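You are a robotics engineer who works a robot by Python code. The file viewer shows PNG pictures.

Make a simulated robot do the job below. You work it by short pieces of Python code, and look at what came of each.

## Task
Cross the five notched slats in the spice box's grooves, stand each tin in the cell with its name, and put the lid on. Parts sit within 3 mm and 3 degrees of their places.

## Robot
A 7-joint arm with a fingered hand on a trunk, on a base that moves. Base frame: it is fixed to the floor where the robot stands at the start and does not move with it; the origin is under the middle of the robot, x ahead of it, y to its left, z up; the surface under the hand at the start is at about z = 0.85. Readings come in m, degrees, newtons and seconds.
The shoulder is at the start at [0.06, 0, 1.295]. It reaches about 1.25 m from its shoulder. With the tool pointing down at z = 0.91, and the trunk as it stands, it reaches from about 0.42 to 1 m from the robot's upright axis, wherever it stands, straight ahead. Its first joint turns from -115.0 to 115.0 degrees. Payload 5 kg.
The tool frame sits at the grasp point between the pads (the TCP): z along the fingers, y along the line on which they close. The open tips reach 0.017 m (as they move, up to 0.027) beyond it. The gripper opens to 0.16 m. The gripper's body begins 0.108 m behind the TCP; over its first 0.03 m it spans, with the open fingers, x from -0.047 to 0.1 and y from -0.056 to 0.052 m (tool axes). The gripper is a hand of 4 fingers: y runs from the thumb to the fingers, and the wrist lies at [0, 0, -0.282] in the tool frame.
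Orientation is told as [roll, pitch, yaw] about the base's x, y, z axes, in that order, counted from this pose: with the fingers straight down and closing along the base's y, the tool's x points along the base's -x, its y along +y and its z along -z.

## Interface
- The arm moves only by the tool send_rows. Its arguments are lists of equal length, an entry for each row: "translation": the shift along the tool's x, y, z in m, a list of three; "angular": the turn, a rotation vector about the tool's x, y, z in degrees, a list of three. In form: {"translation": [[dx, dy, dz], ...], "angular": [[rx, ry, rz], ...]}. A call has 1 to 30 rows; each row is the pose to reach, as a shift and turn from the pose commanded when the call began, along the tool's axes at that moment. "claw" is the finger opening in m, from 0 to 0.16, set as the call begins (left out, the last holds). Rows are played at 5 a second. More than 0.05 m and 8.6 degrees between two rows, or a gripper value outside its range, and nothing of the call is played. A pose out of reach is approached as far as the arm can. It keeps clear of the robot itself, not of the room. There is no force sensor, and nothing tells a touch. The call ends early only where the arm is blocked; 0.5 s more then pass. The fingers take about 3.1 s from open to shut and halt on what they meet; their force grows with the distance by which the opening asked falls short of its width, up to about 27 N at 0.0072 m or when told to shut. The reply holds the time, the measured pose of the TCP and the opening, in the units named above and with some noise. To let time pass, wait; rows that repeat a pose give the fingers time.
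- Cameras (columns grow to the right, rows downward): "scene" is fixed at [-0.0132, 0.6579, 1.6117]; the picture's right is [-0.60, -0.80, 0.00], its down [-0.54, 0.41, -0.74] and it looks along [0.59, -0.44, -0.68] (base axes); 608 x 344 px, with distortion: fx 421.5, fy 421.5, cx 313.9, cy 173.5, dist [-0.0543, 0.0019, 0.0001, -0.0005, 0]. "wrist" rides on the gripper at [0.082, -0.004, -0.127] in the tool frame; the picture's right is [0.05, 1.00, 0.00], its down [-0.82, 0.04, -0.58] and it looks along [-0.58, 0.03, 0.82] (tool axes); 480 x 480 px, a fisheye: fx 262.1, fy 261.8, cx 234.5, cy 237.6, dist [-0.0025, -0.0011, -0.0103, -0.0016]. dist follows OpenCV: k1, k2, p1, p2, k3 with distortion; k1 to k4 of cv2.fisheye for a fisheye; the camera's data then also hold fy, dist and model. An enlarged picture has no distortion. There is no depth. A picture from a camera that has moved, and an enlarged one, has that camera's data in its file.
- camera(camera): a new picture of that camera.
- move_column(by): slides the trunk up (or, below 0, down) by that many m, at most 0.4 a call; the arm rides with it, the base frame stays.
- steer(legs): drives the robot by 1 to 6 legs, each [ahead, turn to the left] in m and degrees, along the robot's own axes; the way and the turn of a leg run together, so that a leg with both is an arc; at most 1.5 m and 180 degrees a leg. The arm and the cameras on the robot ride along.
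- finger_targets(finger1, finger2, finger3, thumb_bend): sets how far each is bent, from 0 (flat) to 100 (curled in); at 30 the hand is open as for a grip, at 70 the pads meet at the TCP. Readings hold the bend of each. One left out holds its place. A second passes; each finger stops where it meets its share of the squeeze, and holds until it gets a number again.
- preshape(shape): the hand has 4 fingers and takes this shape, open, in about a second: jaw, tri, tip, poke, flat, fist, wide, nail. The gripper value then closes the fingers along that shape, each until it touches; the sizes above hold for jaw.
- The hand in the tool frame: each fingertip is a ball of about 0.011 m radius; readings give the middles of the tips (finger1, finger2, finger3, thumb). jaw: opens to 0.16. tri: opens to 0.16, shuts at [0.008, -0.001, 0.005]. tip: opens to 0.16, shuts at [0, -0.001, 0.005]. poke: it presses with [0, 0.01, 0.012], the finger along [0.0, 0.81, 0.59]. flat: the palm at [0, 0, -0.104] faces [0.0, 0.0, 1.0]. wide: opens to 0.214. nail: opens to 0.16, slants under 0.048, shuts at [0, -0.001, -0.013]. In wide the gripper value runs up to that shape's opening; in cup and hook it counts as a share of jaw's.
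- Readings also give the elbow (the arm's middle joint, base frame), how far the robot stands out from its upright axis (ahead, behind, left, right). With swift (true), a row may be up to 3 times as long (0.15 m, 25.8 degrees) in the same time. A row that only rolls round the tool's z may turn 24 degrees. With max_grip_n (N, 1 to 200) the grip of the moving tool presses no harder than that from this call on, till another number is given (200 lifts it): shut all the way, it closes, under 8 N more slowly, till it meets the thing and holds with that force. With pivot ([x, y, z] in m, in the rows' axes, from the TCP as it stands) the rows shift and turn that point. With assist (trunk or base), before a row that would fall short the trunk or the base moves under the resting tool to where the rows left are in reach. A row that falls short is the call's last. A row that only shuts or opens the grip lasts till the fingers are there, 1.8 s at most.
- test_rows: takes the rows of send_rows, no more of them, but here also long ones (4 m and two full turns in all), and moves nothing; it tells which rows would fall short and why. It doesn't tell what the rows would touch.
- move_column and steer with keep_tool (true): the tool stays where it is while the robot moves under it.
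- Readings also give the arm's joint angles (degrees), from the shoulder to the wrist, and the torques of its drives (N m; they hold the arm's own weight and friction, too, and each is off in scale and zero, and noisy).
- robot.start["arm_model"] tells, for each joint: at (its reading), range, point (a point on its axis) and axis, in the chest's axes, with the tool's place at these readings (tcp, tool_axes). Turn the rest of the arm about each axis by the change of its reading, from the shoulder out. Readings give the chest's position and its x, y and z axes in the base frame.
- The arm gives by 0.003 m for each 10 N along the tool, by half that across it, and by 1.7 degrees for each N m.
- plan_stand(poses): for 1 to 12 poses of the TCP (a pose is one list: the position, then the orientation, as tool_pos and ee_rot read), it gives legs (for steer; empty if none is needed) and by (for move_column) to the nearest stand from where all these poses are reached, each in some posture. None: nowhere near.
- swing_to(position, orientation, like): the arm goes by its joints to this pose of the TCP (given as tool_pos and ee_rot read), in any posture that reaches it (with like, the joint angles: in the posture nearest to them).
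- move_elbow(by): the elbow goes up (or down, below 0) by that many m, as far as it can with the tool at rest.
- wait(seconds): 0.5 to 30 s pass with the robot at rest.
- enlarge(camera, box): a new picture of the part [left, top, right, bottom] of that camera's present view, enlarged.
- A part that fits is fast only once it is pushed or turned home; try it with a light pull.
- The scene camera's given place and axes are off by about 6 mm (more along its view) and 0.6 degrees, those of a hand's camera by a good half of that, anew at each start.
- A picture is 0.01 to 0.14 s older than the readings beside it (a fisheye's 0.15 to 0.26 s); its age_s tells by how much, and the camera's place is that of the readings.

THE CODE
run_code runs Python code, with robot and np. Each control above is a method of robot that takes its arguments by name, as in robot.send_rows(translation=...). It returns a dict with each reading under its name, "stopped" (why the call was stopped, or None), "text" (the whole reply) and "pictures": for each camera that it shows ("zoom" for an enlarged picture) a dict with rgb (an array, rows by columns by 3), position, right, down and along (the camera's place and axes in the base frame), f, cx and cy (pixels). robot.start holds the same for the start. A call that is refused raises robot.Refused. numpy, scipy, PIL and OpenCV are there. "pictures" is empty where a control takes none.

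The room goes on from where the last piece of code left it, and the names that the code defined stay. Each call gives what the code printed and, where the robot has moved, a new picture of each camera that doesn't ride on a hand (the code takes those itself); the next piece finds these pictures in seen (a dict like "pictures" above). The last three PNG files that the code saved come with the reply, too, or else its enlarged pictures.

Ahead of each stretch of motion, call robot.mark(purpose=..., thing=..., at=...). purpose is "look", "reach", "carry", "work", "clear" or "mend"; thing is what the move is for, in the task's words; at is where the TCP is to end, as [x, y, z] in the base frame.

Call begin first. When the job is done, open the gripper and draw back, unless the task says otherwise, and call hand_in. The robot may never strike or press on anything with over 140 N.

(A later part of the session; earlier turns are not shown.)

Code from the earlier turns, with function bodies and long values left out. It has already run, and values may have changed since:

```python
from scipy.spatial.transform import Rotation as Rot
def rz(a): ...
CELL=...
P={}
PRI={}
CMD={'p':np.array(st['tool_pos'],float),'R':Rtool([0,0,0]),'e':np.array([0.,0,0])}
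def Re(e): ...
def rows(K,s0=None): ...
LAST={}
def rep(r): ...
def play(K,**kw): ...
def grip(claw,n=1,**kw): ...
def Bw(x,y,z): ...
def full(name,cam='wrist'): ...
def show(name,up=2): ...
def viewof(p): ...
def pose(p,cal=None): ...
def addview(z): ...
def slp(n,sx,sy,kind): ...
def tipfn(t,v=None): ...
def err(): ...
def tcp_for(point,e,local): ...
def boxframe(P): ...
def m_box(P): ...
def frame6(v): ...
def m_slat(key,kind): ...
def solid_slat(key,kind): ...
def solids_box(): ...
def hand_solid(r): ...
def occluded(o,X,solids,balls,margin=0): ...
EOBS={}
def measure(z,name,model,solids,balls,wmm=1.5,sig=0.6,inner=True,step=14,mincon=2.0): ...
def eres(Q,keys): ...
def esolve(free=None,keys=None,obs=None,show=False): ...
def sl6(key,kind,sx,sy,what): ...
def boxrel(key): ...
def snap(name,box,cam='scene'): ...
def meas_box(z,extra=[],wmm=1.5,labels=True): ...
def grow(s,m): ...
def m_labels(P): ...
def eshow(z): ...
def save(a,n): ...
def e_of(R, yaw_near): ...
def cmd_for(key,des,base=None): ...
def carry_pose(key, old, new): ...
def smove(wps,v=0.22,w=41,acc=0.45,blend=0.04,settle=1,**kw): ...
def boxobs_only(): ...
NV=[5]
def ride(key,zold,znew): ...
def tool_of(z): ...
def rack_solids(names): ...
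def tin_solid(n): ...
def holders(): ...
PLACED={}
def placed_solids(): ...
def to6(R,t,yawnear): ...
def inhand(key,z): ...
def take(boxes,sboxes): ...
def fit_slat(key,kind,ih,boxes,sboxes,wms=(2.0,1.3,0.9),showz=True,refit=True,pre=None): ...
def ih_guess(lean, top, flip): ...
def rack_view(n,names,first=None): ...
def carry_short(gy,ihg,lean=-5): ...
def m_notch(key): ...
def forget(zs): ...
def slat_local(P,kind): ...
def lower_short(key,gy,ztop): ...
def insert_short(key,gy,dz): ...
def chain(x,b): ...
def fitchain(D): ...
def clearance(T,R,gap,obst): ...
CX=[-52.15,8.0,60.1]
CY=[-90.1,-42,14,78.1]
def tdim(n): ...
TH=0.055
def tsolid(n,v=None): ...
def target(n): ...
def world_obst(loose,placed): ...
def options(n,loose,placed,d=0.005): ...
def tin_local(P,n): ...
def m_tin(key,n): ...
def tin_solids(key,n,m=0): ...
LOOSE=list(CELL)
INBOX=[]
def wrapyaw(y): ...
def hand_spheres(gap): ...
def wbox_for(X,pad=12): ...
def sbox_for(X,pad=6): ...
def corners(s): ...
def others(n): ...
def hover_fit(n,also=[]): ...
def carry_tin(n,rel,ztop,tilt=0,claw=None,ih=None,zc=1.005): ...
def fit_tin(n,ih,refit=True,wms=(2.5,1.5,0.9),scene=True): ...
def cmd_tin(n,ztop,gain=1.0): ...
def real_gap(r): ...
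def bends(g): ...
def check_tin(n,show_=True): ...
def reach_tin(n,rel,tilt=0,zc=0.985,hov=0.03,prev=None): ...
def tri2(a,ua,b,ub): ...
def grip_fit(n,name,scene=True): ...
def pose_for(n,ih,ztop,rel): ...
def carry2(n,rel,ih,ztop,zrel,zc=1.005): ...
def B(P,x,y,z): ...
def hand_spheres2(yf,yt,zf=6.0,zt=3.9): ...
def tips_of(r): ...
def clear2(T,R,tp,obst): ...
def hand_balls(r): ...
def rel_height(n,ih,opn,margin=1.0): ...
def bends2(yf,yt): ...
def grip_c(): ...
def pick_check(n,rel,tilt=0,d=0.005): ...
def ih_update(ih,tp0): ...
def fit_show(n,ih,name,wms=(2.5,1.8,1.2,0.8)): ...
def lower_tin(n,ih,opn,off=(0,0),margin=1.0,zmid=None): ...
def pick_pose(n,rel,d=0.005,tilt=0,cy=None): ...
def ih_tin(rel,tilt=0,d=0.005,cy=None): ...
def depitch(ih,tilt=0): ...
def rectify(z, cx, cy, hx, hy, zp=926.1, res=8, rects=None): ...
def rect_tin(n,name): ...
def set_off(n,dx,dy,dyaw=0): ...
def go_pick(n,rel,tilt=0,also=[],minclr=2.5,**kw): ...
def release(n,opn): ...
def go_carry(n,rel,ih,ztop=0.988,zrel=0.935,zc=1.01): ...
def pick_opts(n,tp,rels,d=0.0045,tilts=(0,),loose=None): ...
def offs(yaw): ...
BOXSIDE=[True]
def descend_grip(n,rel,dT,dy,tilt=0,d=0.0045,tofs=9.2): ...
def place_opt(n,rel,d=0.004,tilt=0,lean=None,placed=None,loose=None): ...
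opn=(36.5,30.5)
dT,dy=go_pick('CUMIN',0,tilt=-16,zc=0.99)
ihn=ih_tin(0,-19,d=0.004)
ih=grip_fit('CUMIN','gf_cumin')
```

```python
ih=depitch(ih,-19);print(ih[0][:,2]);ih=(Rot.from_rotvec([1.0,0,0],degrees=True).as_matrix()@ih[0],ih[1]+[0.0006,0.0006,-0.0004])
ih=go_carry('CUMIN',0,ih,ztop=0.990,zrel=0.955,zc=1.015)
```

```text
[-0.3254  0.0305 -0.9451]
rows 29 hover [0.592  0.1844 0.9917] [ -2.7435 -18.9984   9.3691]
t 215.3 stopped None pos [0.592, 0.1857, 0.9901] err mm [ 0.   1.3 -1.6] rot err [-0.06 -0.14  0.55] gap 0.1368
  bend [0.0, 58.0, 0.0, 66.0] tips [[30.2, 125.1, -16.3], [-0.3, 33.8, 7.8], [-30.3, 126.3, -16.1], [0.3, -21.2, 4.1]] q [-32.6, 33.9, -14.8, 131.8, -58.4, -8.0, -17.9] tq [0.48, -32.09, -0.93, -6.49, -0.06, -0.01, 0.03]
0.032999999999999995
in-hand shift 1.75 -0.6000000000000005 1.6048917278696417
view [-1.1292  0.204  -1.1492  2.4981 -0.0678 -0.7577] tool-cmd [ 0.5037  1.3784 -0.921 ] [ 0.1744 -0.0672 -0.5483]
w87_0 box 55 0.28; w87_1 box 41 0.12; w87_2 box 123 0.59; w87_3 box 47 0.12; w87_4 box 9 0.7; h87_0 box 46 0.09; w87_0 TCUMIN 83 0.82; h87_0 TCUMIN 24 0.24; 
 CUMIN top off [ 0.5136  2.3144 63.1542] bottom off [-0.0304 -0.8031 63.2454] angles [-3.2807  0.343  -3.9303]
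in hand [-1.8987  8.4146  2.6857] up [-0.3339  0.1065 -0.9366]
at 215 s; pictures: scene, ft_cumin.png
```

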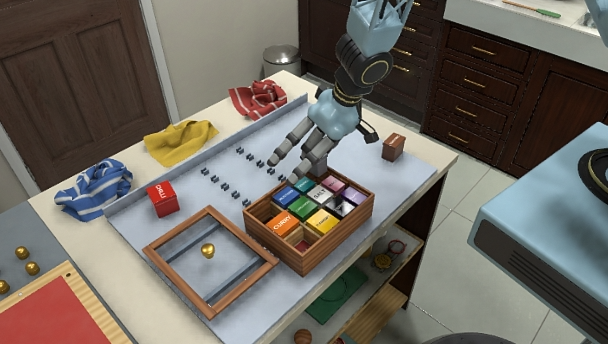

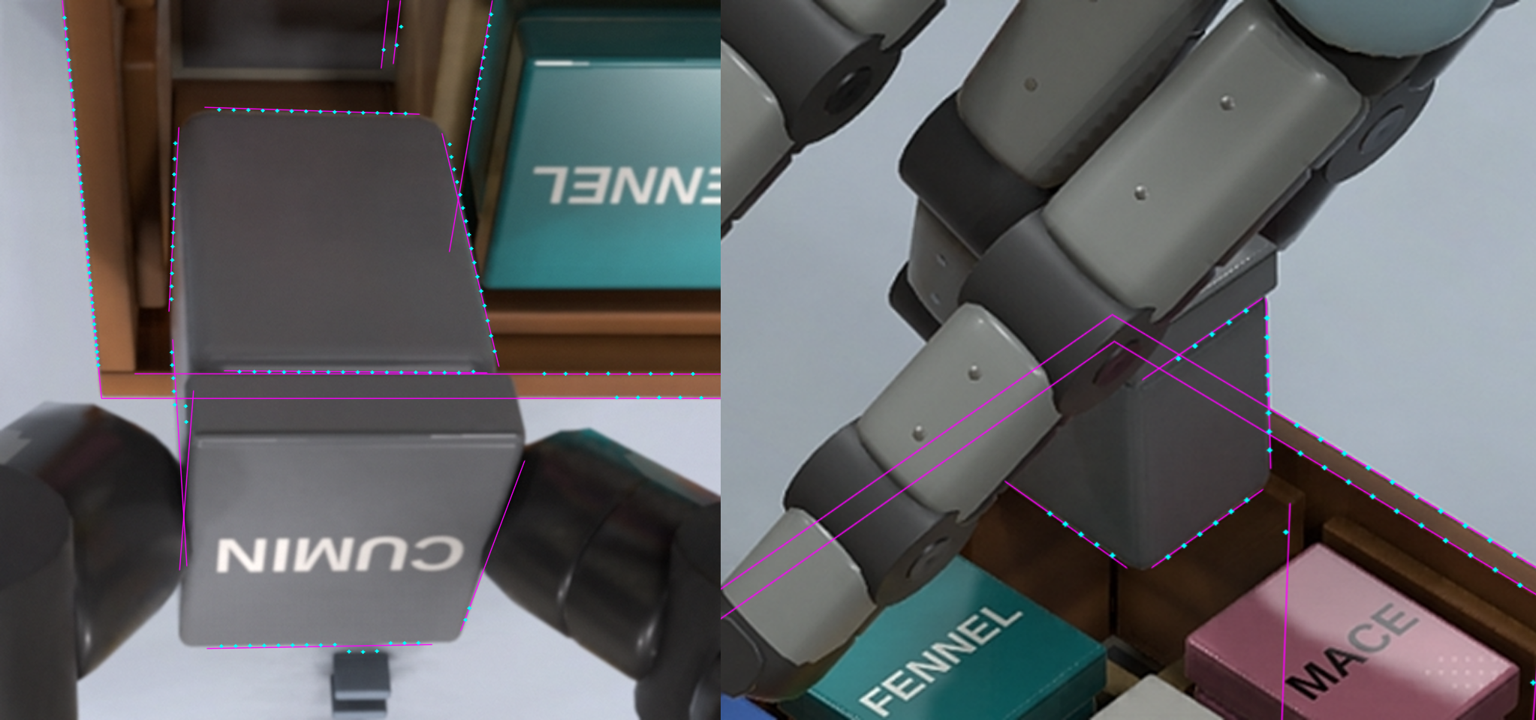

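```python
zs=['w%d_0'%(NV[0]+10),'h%d_0'%(NV[0]+10)]
def refit(n,zs,v0,wms=(1.2,1.0,0.8),balls=0.003,inner=False):
    key='T'+n;P[key]=v0.copy();PRI[key]=(v0.copy(),np.array([.005,.005,.002,.05,.05,.1]))
    sol=[grow(solid_slat(k,kk),0.0003) for k,kk in PLACED.items()];ot=[s for m in INBOX for s in tin_solids('T'+m,m,0.001)]
    hb=[(c,r_-0.003+balls) for c,r_ in hand_balls(LAST)]
    for wm in wms:
        for z in zs: measure(z,key,m_tin(key,n),tin_solids(key,n)+solids_box()+sol+ot,hb if z[0]=='w' else hand_balls(LAST),wm,inner=inner,step=10,mincon=3)
        esolve([key],[k for k in EOBS if k[0] in zs and k[1]==key],[])
    rr=np.concatenate([eres(P,[k])*EOBS[k][3] for k in EOBS if k[0] in zs and k[1]==key])
    Rr,t=frame6(P[key]);tg=target(n);Rb=rz(P['box'][2])
    print('n',len(rr),'med',np.round(np.median(np.abs(rr)),2),'mean',np.round(np.mean(np.abs(rr)),2),'top',np.round((t-tg[:3])@Rb*1000,1),'bottom',np.round((t+Rr@[0,0,-TH]-tg[:3]+[0,0,TH])@Rb*1000,1),np.round(boxrel(key)[1],1))
    return P[key].copy()
base=P['TCUMIN'].copy();res=[]
for dyaw,dr,dy_ in [(0,0,0),(1.5,0.7,-0.6),(3,1.2,-1.0),(2,0,-0.6)]:
    v0=base.copy();v0[5]+=np.radians(dyaw);v0[3]+=np.radians(dr);v0[:3]+=rz(P['box'][2])@[0,dy_/1000,0]
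    res.append(refit('CUMIN',zs,v0,balls=-0.002))
save(eshow(zs[0]),'cumin_big');forget(zs)
```

```text
n 129 med 0.73 mean 1.07 top [ 0.7  2.3 63. ] bottom [ 0.1 -0.8 63.1] [-3.3  0.4 -3.4]
n 130 med 0.73 mean 1.11 top [ 0.7  2.4 62.9] bottom [ 0.1 -0.8 63. ] [-3.3  0.5 -3.2]
n 128 med 0.72 mean 1.06 top [ 0.6  2.3 63. ] bottom [ 0.  -0.8 63.1] [-3.3  0.4 -3.5]
n 129 med 0.74 mean 1.07 top [ 0.7  2.3 63. ] bottom [ 0.1 -0.8 63.1] [-3.3  0.4 -3.4]
at 215 s; pictures: cumin_big.png
```

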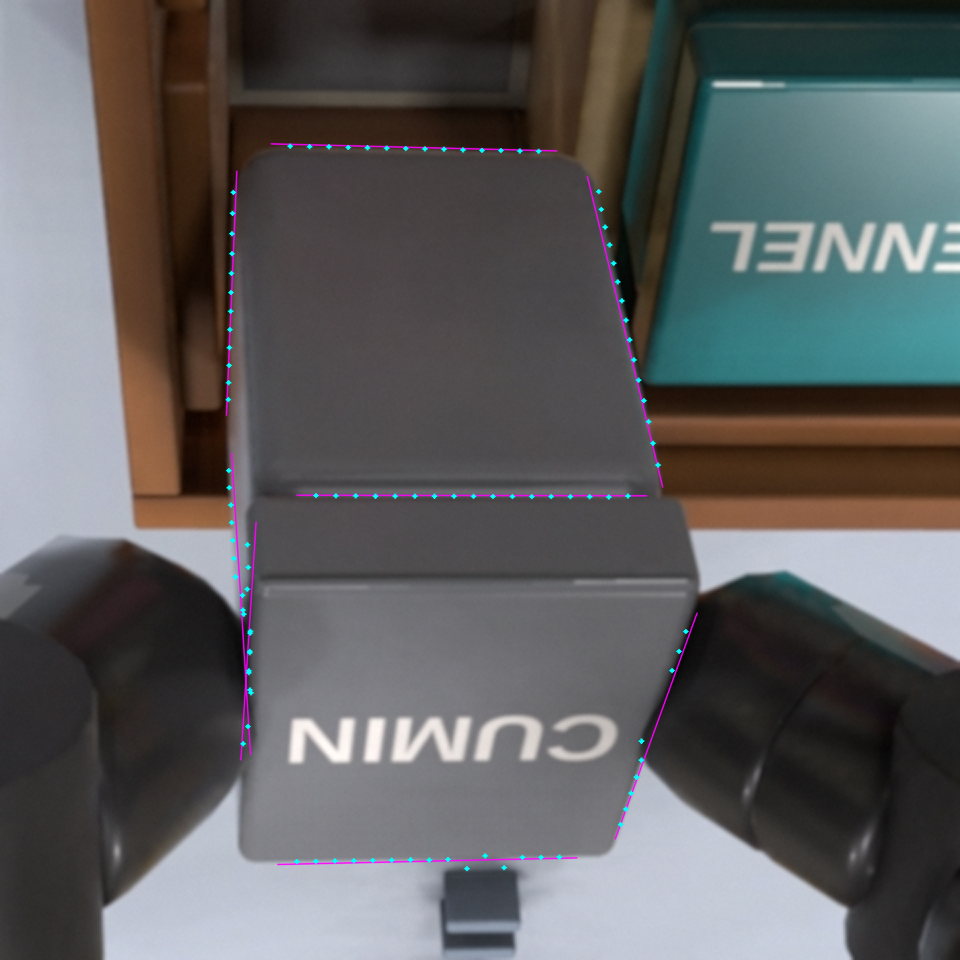

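```python
v=res[0].copy();tg=target('CUMIN');Rb=rz(P['box'][2])
v[3]=np.radians(-2.6);v[4]=np.radians(0.3);v[5]=P['box'][2]+np.radians(-2.6);v[:3]=tg[:3]+Rb@[0.0006,0.0019,0.063];P['TCUMIN']=v
ih=inhand('TCUMIN',zs[0]);print(ih)
opn=(46,43)
print(rel_height('CUMIN',ih,(39,30)),rel_height('CUMIN',ih,opn))
```

```text
(array([[-0.9433,  0.0049, -0.332 ],
       [-0.0282,  0.9951,  0.0949],
       [ 0.3308,  0.0989, -0.9385]]), array([-0.0019,  0.008 ,  0.0028]))
release top z 955.7 drop 29.6 (1.2, 'box', 'th')
release top z 955.7 drop 29.6 (1.2, 'box', 'th')
0.9556999999999968 0.9556999999999968
at 215 s; pictures: none, as the robot has not moved
```

```python
opn=(48,42.5)
r=lower_tin('CUMIN',ih,opn,off=(-0.3,0),zmid=0.987,margin=0.7)
ih=fit_show('CUMIN',ih,'ft_cumin2',wms=(1.4,1.0,0.8))
```

```text
release top z 955.7 drop 29.6 (1.2, 'box', 'th')
shift [-0.0928 -2.2146 -2.5487] [-2.639  -0.3568  2.1751]
t 217.0 stopped None pos [0.5918, 0.1816, 0.9574] err mm [-0.1 -0.5 -0.4] rot err [ 0.26 -0.02  0.46] gap 0.1368
  bend [0.0, 58.0, 0.0, 66.0] tips [[30.2, 125.1, -16.3], [-0.3, 33.8, 7.8], [-30.3, 126.3, -16.1], [0.3, -21.2, 4.1]] q [-33.9, 39.0, -18.6, 131.7, -54.8, -16.4, -23.6] tq [0.77, -33.1, -2.43, -5.4, 0.19, -0.16, -0.07]
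view [-0.0725 -0.0416  0.0635  6.0199 -0.1898 -2.9568] tool-cmd [ 1.007   1.6514 -0.3171] [ 0.0981  0.0015 -0.648 ]
w88_0 box 42 0.21; w88_1 box 37 0.08; w88_2 box 101 1.0; w88_3 box 40 0.13; w88_4 box 4 1.08; h88_0 box 76 0.24; w88_0 TCUMIN 63 0.41; h88_0 TCUMIN 6 0.27; 
 CUMIN top off [ 0.4036  0.3521 29.9997] bottom off [-0.2963 -0.2352 30.0072] angles [-0.6328  0.7109 -1.671 ]
in hand [-1.9874  8.2307  3.0185] up [-0.3431  0.104  -0.9335]
at 217 s; pictures: scene, ft_cumin2.png
```

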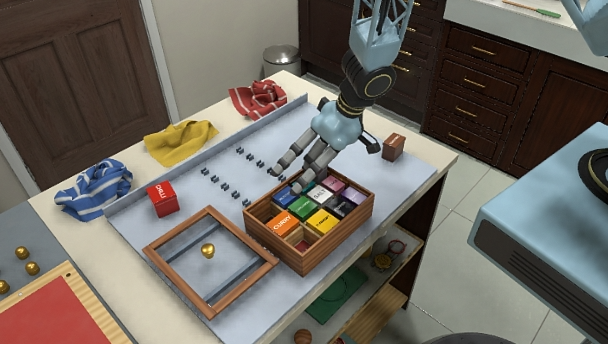

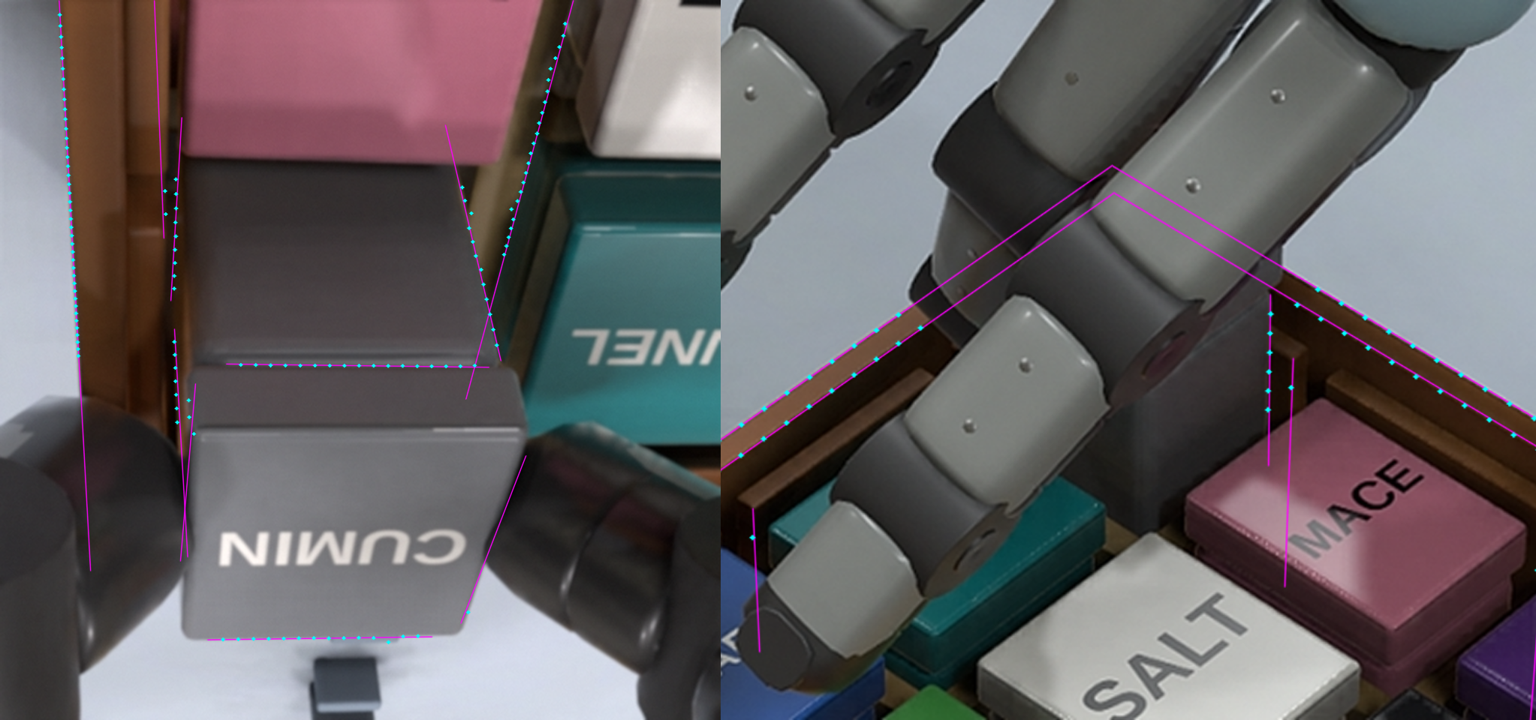

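```python
z='w%d_0'%(NV[0]+10);i,j=CELL['CUMIN']
a=rectify(z,CX[i],CY[j],30,30,zp=956.3,res=12);b=rectify(z,CX[i]-40,CY[j]+20,60,60,zp=926.8,res=6)
save(np.hstack([a,b]),'rc_cumin0')
```

```text
at 217 s; pictures: rc_cumin0.png
```

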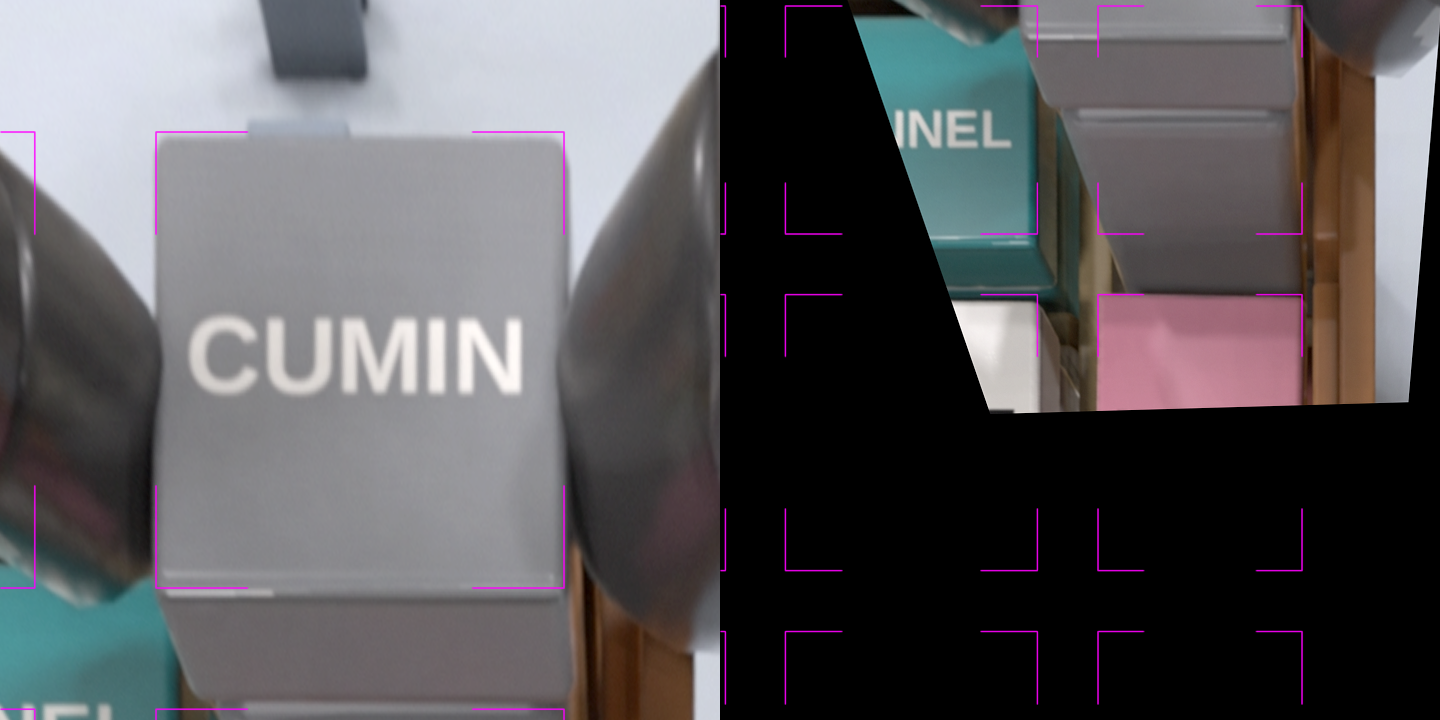

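```python
release('CUMIN',opn)
```

```text
t 218.3 stopped None pos [0.5917, 0.1816, 0.9577] err mm [-0.2 -0.5 -0.1] rot err [ 0.26 -0.02  0.46] gap 0.1532
  bend [0.0, 52.0, 0.0, 58.0] tips [[30.2, 125.1, -16.3], [1.0, 45.2, 7.6], [-30.3, 126.3, -16.1], [0.3, -37.6, 4.1]] q [-33.9, 38.9, -18.6, 131.7, -54.8, -16.4, -23.6] tq [0.93, -32.9, -1.23, -5.67, -0.04, -0.1, 0.02]
0.0608
tool-cmd [ 0.8039  1.2161 -0.4023] tcp z 0.9574191047841673
w89_0 TCUMIN 59 1.4; h89_0 TCUMIN 6 0.52; 
 CUMIN OFF [-1.715  -0.8416  0.8807] angles [-0.0211 -0.0135 -2.6068]
at 218 s; pictures: scene, rc_cumin.png
```

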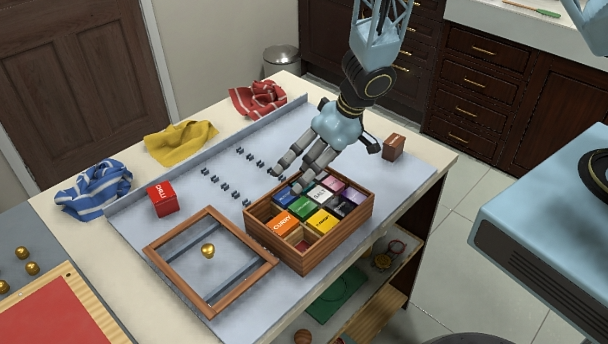

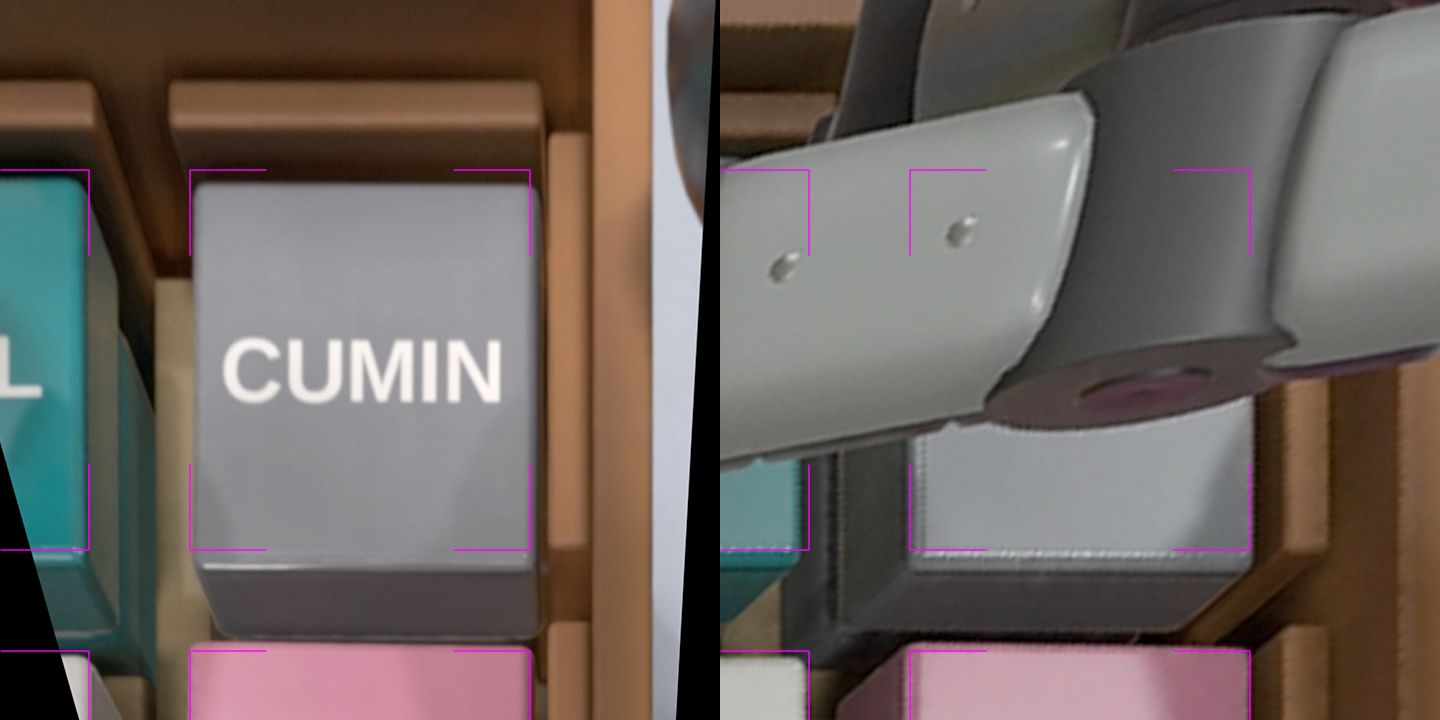

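```python
set_off('CUMIN',-1.4,-0.5,-0.3)
BOXSIDE[0]=False
des,e,w=pick_pose('CINNAMON',-90);print(des,e)
hov,e2=pose_for('CINNAMON',ih_tin(-90),0.954,-90)
Kt=np.array([np.r_[CMD['p'][:2],0.99,CMD['e']],np.r_[des[:2],0.99,e],np.r_[des,e],np.r_[des[:2],1.01,e],np.r_[(des[:2]+hov[:2])/2,1.01,(e+e2)/2],np.r_[hov[:2],1.01,e2],np.r_[hov,e2]])
print(robot.test_rows(**rows(Kt))['text'])
print([(j['at'],j['range']) for j in robot.start['arm_model']['joints']] if 'joints' in robot.start['arm_model'] else robot.start['arm_model'])
```

```text
[ 0.5869 -0.0608  0.9192] [ -2.5      0.     104.1536]
every row is in reach
fingertips at the last pose, as now bent (base frame): [[0.676, 0.408, 0.976], [0.603, 0.364, 0.95], [0.687, 0.349, 0.976], [0.521, 0.35, 0.949]]
{'at': [23.69, 27.7, 22.19, 115.49, -15.88, 39.67, -81.49], 'range': [[-112.0, 112.0], [-18.0, 155.0], [-147.0, 147.0], [2.0, 147.0], [-164.0, 164.0], [-115.0, 115.0], [-172.0, 172.0]], 'point': [[0.0599, 0.0, -0.0999], [0.0599, 0.0, 0.0001], [0.1236, -0.028, 0.1327], [0.3113, -0.0925, 0.4235], [0.4378, -0.0855, 0.3366], [0.6357, -0.0556, 0.0954], [0.6357, -0.0556, 0.0254]], 'axis': [[0.0001, 0.0, -1.0], [0.4017, 0.9158, 0.0001], [0.4256, -0.1868, 0.8854], [0.0657, 0.9823, 0.1756], [0.6315, 0.0953, -0.7695], [-0.1481, 0.989, 0.0009], [0.0003, 0.0009, -1.0]], 'slides': [False, False, False, False, False, False, False], 'tcp': [0.6358, -0.0554, -0.1863], 'tool_axes': [[-1.0, -0.0001, -0.0003], [-0.0001, 1.0, 0.0009], [0.0003, 0.0009, -1.0]]}
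at 218 s; pictures: scene
```

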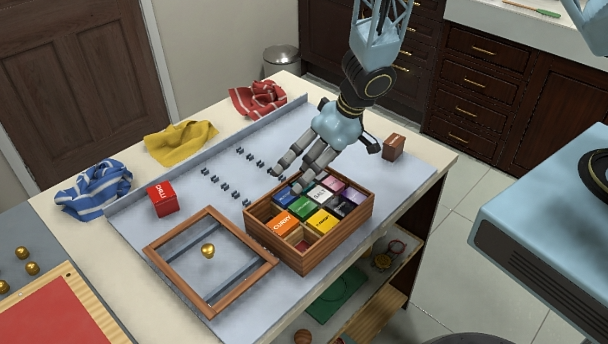

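```python
dT,dy=go_pick('CINNAMON',-90,zc=0.99)
```

```text
CINNAMON [ 0.5869 -0.0608  0.9192] [ -2.5      0.     104.1536] [(185.3, 'box', 'f3'), (185.3, 'box', 'f3'), (191.8, 'box', 'f3')]
rows 18
t 222.2 stopped None pos [0.5862, -0.0594, 0.9483] err mm [-0.3  2.2 -1.5] rot err [ 0.1  -0.21  0.34] gap 0.1575
  bend [0.0, 51.0, 0.0, 55.0] tips [[30.2, 125.1, -16.3], [-0.3, 47.9, 7.7], [-30.3, 126.3, -16.1], [0.3, -43.3, 4.3]] q [-15.3, 42.9, -25.7, 121.6, -140.1, -26.6, -55.5] tq [0.76, -35.84, -4.43, -5.11, -0.2, 0.33, 0.01]
CINNAMON moved [1.1744 2.5878 0.0431] 0.4686088007708357 res 1.0221492369283887
tool-cmd [-0.0263  2.8335 -0.2029] [ 0.3874  0.0004 -0.3845]
CINNAMON [ 0.5866 -0.0586  0.9193] [ -2.5      0.     104.6222] w 0.038 gap 0.06920000000000001 [(183.9, 'box', 'f3'), (183.9, 'box', 'f3'), (190.5, 'box', 'f3')]
at 222 s; pictures: scene, hv_cinnamon.png
```

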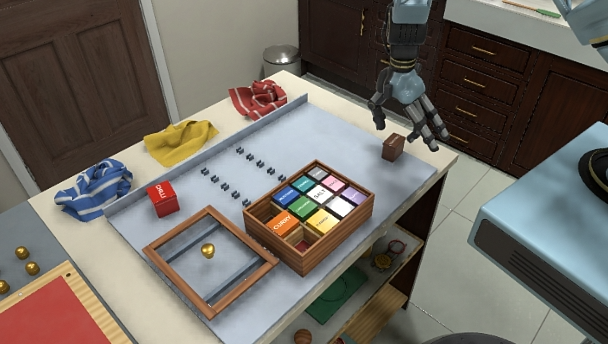

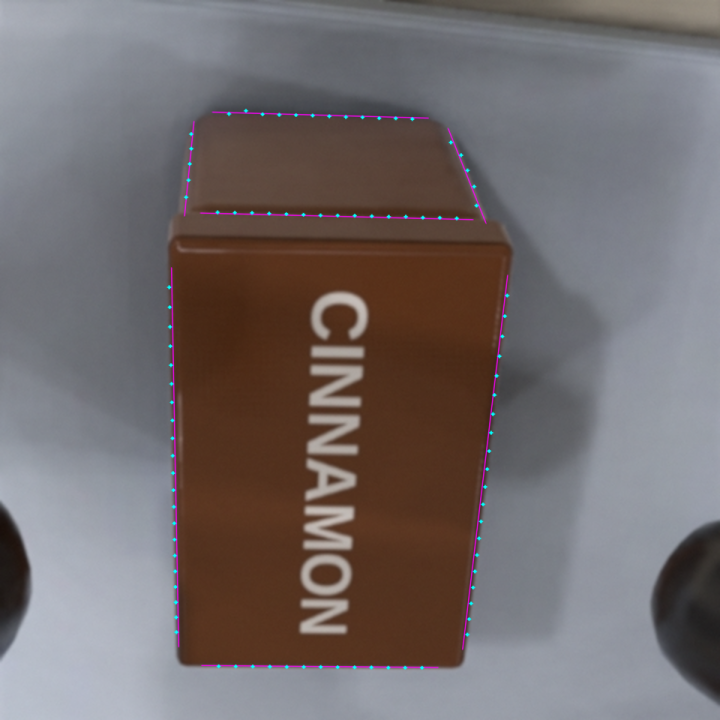

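```python
ihn=ih_tin(-90,d=0.0045)
r,w=descend_grip('CINNAMON',-90,dT,dy,d=0.0042,tofs=8.6)
ih=grip_fit('CINNAMON','gf_cinnamon');print(ihn)
```

```text
t 223.4 stopped None pos [0.5872, -0.0598, 0.9187] err mm [ 0.6  1.6 -1.5] rot err [ 0.   -0.31  0.19] gap 0.1575
  bend [0.0, 51.0, 0.0, 55.0] tips [[30.2, 125.1, -16.3], [-0.3, 47.9, 7.7], [-30.3, 126.3, -16.1], [0.3, -43.3, 4.3]] q [-13.0, 45.8, -22.8, 120.8, -138.1, -23.9, -58.2] tq [1.12, -36.48, -3.72, -4.64, -0.23, 0.46, 0.04]
t 224.7 stopped None pos [0.587, -0.0598, 0.9189] err mm [ 0.4  1.6 -1.3] rot err [ 0.   -0.31  0.19] gap 0.1427
  bend [0.0, 58.0, 0.0, 63.0] tips [[30.2, 125.1, -16.3], [-0.1, 35.3, 6.5], [-30.3, 126.3, -16.1], [-0.3, -26.8, 4.3]] q [-13.0, 45.8, -22.8, 120.8, -138.1, -23.8, -58.2] tq [1.56, -36.62, -3.13, -5.41, -0.23, 0.31, -0.1]
real gap 40.1 w 38.0 centre 2.3000000000000007 -> 4.249999999999998
w91_0 TCINNAMON 85 0.33; h91_0 TCINNAMON 38 0.78; 
moved [-0.54   -0.3075  1.6867] [-0.2798 -0.8826  0.6695]
in hand [0.6426 4.5684 0.6856] up [-0.0027  0.0265 -0.9996]
(array([[-0.    ,  1.    ,  0.    ],
       [ 0.999 ,  0.    ,  0.0436],
       [ 0.0436,  0.    , -0.999 ]]), array([0.0004, 0.0041, 0.0015]))
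at 225 s; pictures: scene, gf_cinnamon.png
```

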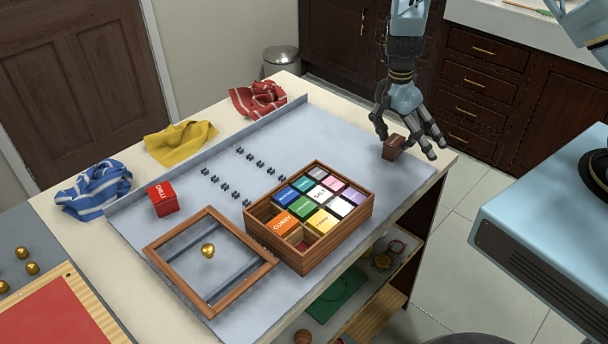

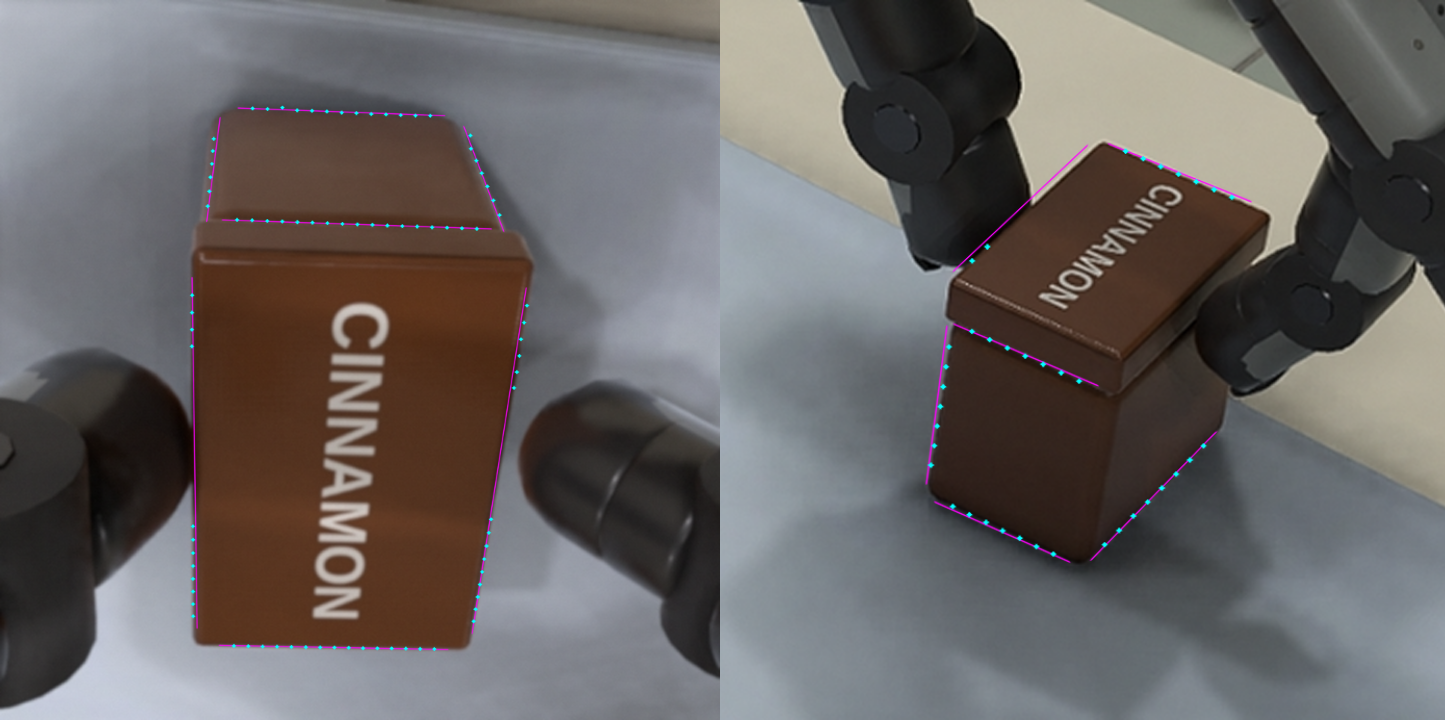

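```python
r=robot.wait(seconds=0.5);rep(r);print(real_gap(r)*1000,grip_c()*1000)
ih=grip_fit('CINNAMON','gf_cinnamon2')
```

```text
t 225.2 stopped None pos [0.5868, -0.0598, 0.9188] err mm [ 0.2  1.6 -1.4] rot err [ 0.   -0.31  0.19] gap 0.1432
  bend [0.0, 59.0, 0.0, 62.0] tips [[30.2, 125.1, -16.3], [0.2, 30.4, 8.2], [-30.3, 126.3, -16.1], [-0.1, -28.1, 4.1]] q [-13.0, 45.8, -22.8, 120.8, -138.1, -23.9, -58.2] tq [0.75, -35.55, -3.17, -6.34, -0.2, 0.28, -0.03]
36.5 1.1499999999999986
w92_0 TCINNAMON 83 0.51; h92_0 TCINNAMON 42 0.89; 
moved [ 0.1731  0.0472 -0.193 ] [ 0.1104  0.5537 -0.2721]
in hand [0.6745 4.2044 0.7768] up [-0.0046  0.0368 -0.9993]
at 225 s; pictures: scene, gf_cinnamon2.png
```

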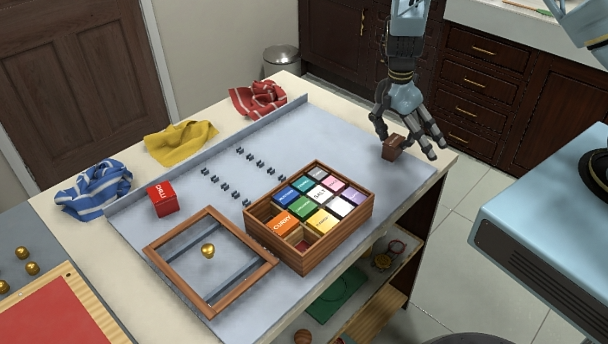

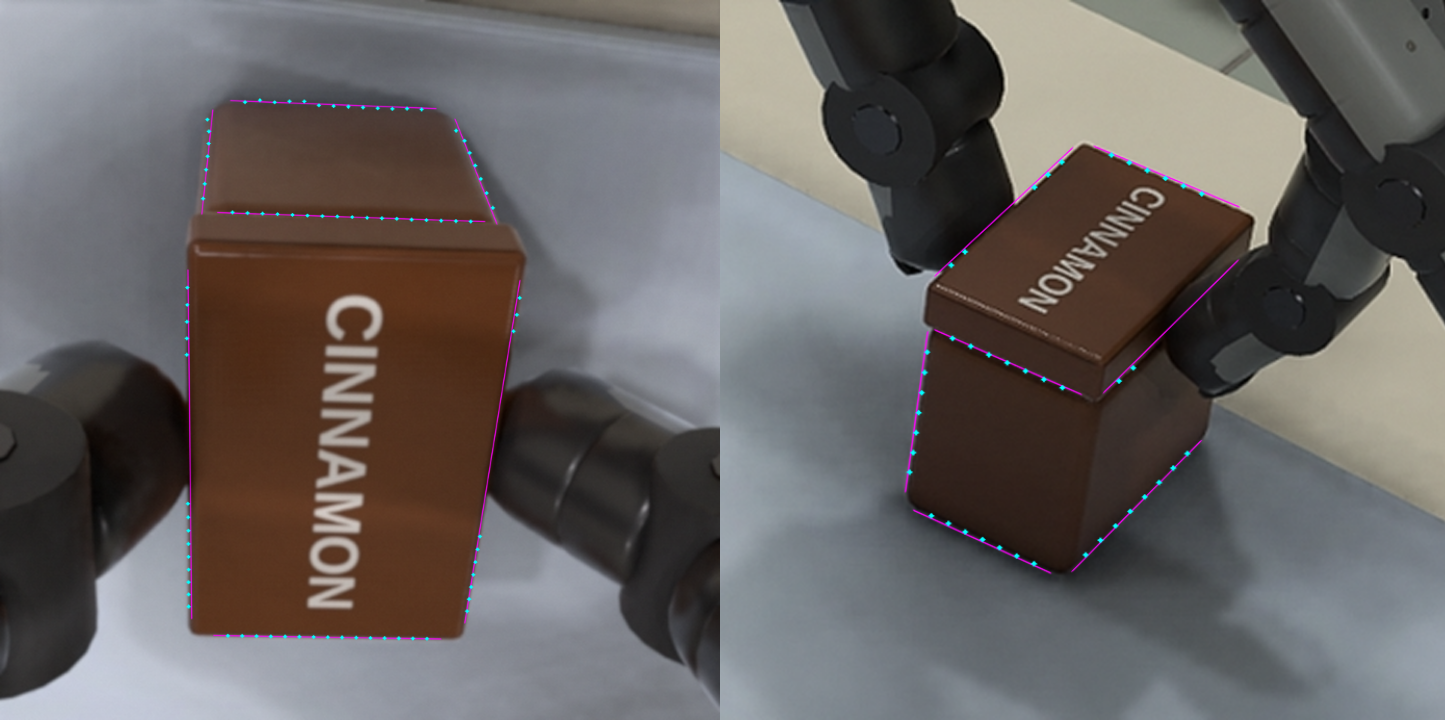

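```python
BOXSIDE[0]=True
ih=depitch(ih);ih=(Rot.from_rotvec([0.8,0,0],degrees=True).as_matrix()@ih[0],ih[1]+[0,0.0003,0])
K=carry2('CINNAMON',-90,ih,0.990,0.954,zc=1.012);print(np.round(K,3));print(robot.test_rows(**rows(K[:30]))['text'])
```

```text
rows 30 hover [0.5583 0.3544 0.991 ] [ -2.9098   0.     -79.9149]
[[  0.587  -0.061   0.928  -2.5     0.    105.007]
 [  0.587  -0.061   0.95   -2.5     0.    105.007]
 [  0.587  -0.061   0.985  -2.5     0.    105.007]
 [  0.586  -0.048   1.01   -2.513   0.     99.232]
 [  0.584  -0.03    1.012  -2.531   0.     90.955]
 [  0.583  -0.011   1.012  -2.549   0.     82.678]
 [  0.582   0.007   1.012  -2.568   0.     74.401]
 [  0.581   0.026   1.012  -2.586   0.     66.124]
 [  0.579   0.045   1.012  -2.604   0.     57.847]
 [  0.578   0.063   1.012  -2.623   0.     49.57 ]
 [  0.577   0.082   1.012  -2.641   0.     41.293]
 [  0.576   0.1     1.012  -2.66    0.     33.016]
 [  0.574   0.119   1.012  -2.678   0.     24.739]
 [  0.573   0.138   1.012  -2.696   0.     16.463]
 [  0.572   0.156   1.012  -2.715   0.      8.186]
 [  0.571   0.175   1.012  -2.733   0.     -0.091]
 [  0.569   0.194   1.012  -2.751   0.     -8.368]
 [  0.568   0.212   1.012  -2.77    0.    -16.645]
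 [  0.567   0.231   1.012  -2.788   0.    -24.922]
 [  0.565   0.249   1.012  -2.806   0.    -33.199]
 [  0.564   0.268   1.012  -2.825   0.    -41.476]
 [  0.563   0.287   1.012  -2.843   0.    -49.753]
 [  0.562   0.305   1.012  -2.861   0.    -58.03 ]
 [  0.56    0.323   1.012  -2.879   0.    -66.118]
 [  0.559   0.338   1.012  -2.894   0.    -72.658]
 [  0.559   0.349   1.008  -2.904   0.    -77.382]
 [  0.558   0.354   0.997  -2.91    0.    -79.818]
 [  0.558   0.354   0.991  -2.91    0.    -79.915]
 [  0.558   0.354   0.991  -2.91    0.    -79.915]
 [  0.558   0.354   0.991  -2.91    0.    -79.915]]
every row is in reach
fingertips at the last pose, as now bent (base frame): [[0.677, 0.406, 1.013], [0.59, 0.361, 0.984], [0.687, 0.347, 1.013], [0.532, 0.351, 0.985]]
at 225 s; pictures: scene
```

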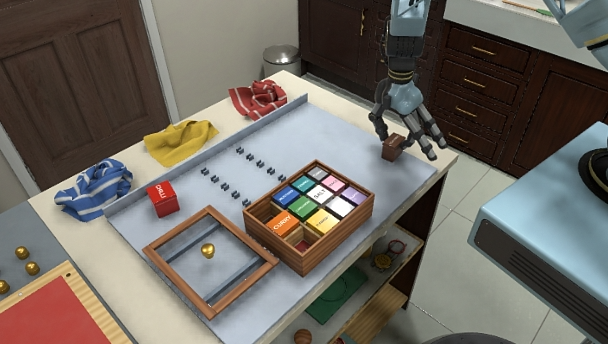

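```python
tp0=tips_of(LAST);LOOSE.remove('CINNAMON')
r=play(K);print(real_gap(r),r['elbow'])
ih=fit_show('CINNAMON',ih_update(ih,tp0),'ft_cinnamon')
```

```text
t 231.3 stopped None pos [0.5599, 0.3567, 0.9909] err mm [ 1.6  2.3 -0.1] rot err [-0.29 -0.02  0.28] gap 0.1418
  bend [0.0, 59.0, 0.0, 63.0] tips [[30.2, 125.1, -16.3], [-0.7, 31.9, 8.1], [-30.3, 126.3, -16.1], [0.2, -25.6, 4.5]] q [-81.0, 59.9, -61.2, 113.5, -109.3, -51.5, 151.4] tq [1.42, -36.7, -12.45, -6.32, -0.17, 0.79, -0.04]
0.0355 [0.1667, 0.4299, 1.5256]
in-hand shift 2.0 0.14999999999999947 0.49022426643752626
view [-0.3954  0.9642  1.1571 -0.7424  0.0276  2.6094] tool-cmd [ 1.7785  1.965  -0.1541] [-0.075  -0.3212 -0.2709]
w93_0 box 38 0.3; w93_1 box 60 0.44; w93_2 box 6 0.48; w93_3 box 44 0.41; w93_4 box 59 0.19; h93_0 box 45 0.23; w93_0 TCINNAMON 84 0.65; h93_0 TCINNAMON 43 0.26; 
 CINNAMON top off [ 0.6793  0.2379 65.0147] bottom off [ 0.4186  0.0512 65.0157] angles [-0.1957  0.2706 -0.2584]
in hand [0.909  4.4224 0.0242] up [ 0.0012  0.0608 -0.9982]
at 231 s; pictures: scene, ft_cinnamon.png
```

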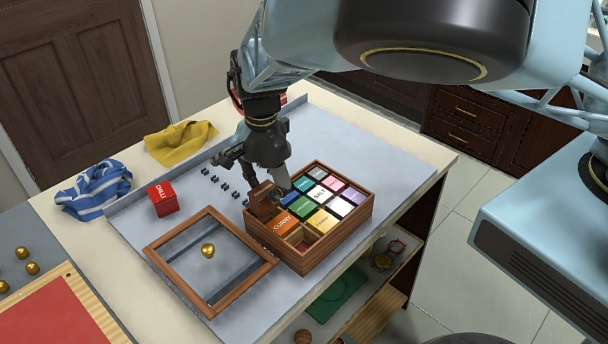

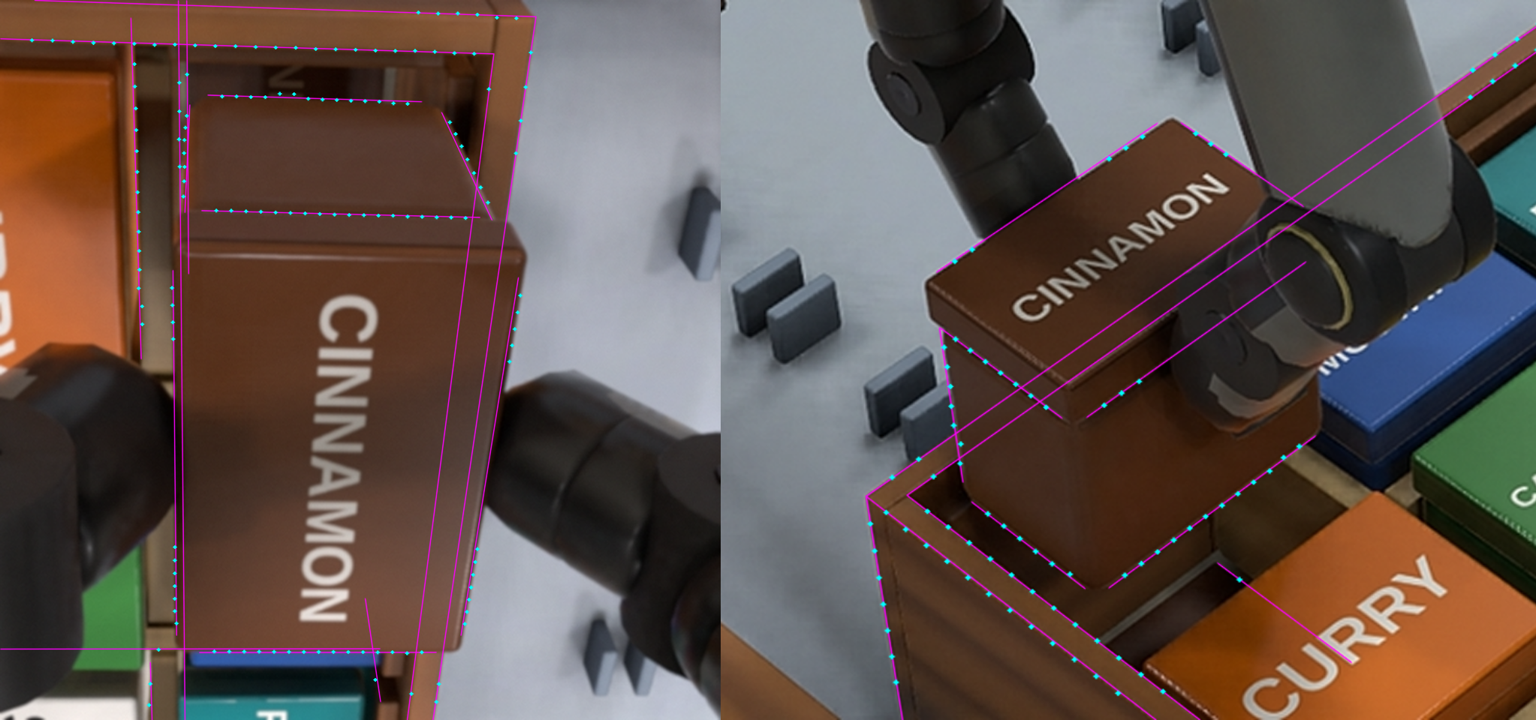

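```python
opn=(46.5,45.5)
r=lower_tin('CINNAMON',ih,opn,off=(-0.2,0),zmid=0.985,margin=0.8)
ih=fit_show('CINNAMON',ih,'ft_cinnamon2',wms=(1.4,1.0,0.8))
```

```text
release top z 955.2 drop 29.1 (0.9, 'box', 'f2')
shift [-0.806  -0.4176 -6.1541] [-0.2708  0.1955  0.2534]
t 232.9 stopped None pos [0.5581, 0.3555, 0.9542] err mm [ 0.6  1.5 -0.9] rot err [-0.02 -0.23  0.53] gap 0.1433
  bend [0.0, 59.0, 0.0, 63.0] tips [[30.2, 125.1, -16.3], [-0.1, 32.3, 7.1], [-30.3, 126.3, -16.1], [0.1, -28.1, 4.2]] q [-79.5, 62.2, -58.2, 113.4, -105.8, -49.4, 149.3] tq [0.04, -37.11, -11.84, -5.36, -0.1, 0.55, 0.12]
view [-0.0779 -0.4708 -0.1752  0.3567 -0.7008 -0.4323] tool-cmd [ 1.4568  0.8328 -0.5785] [-0.24    0.0028 -0.4867]
w94_0 box 79 0.48; w94_1 box 67 0.61; w94_2 box 8 0.41; w94_3 box 51 0.33; w94_4 box 76 0.1; h94_0 box 53 0.24; w94_0 TCINNAMON 66 0.36; h94_0 TCINNAMON 22 1.13; 
 CINNAMON top off [-0.7108 -1.0397 28.6629] bottom off [-0.9831 -0.8068 28.6641] angles [ 0.2379  0.2876 -0.9587]
in hand [ 0.9519  4.4202 -0.0073] up [-0.0049  0.0597 -0.9982]
at 233 s; pictures: scene, ft_cinnamon2.png
```

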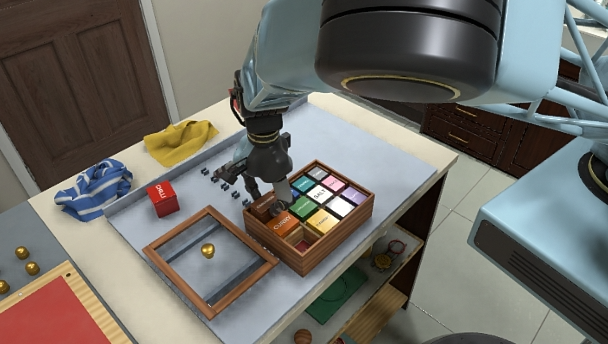

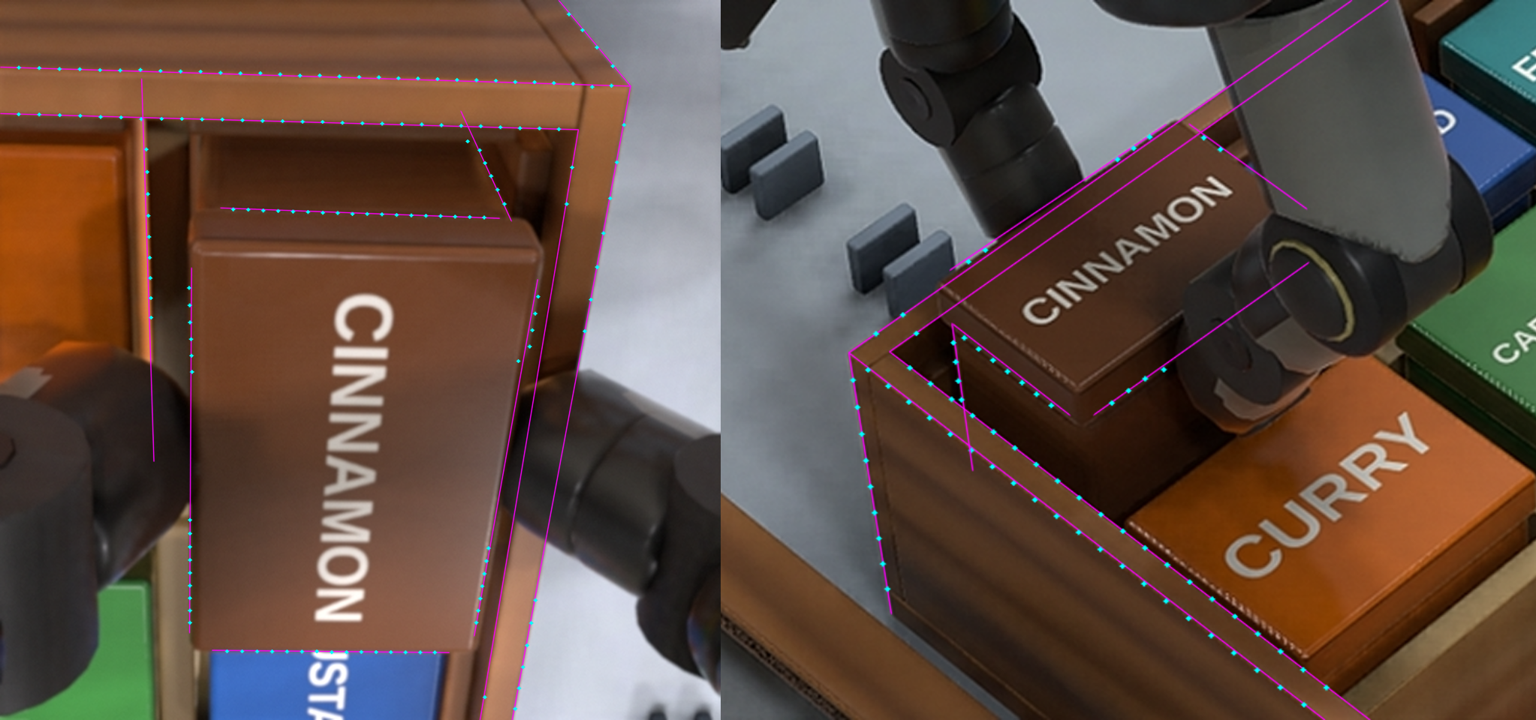

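```python
release('CINNAMON',opn)
```

```text
t 234.2 stopped None pos [0.5582, 0.3554, 0.9543] err mm [ 0.7  1.4 -0.8] rot err [-0.02 -0.23  0.53] gap 0.1608
  bend [0.0, 54.0, 0.0, 54.0] tips [[30.2, 125.1, -16.3], [0.1, 43.0, 6.7], [-30.3, 126.3, -16.1], [-0.1, -45.9, 4.2]] q [-79.5, 62.2, -58.2, 113.3, -105.9, -49.4, 149.3] tq [1.34, -36.84, -12.33, -4.42, -0.19, 0.61, -0.02]
0.06690000000000002
tool-cmd [ 1.4042  1.2967 -0.7685] tcp z 0.9543245734760293
w95_0 TCINNAMON 80 0.49; h95_0 TCINNAMON 30 0.5; 
 CINNAMON OFF [-0.045  -1.9164  0.6448] angles [ 0.4525 -0.0137 -0.1647]
at 234 s; pictures: scene, rc_cinnamon.png
```

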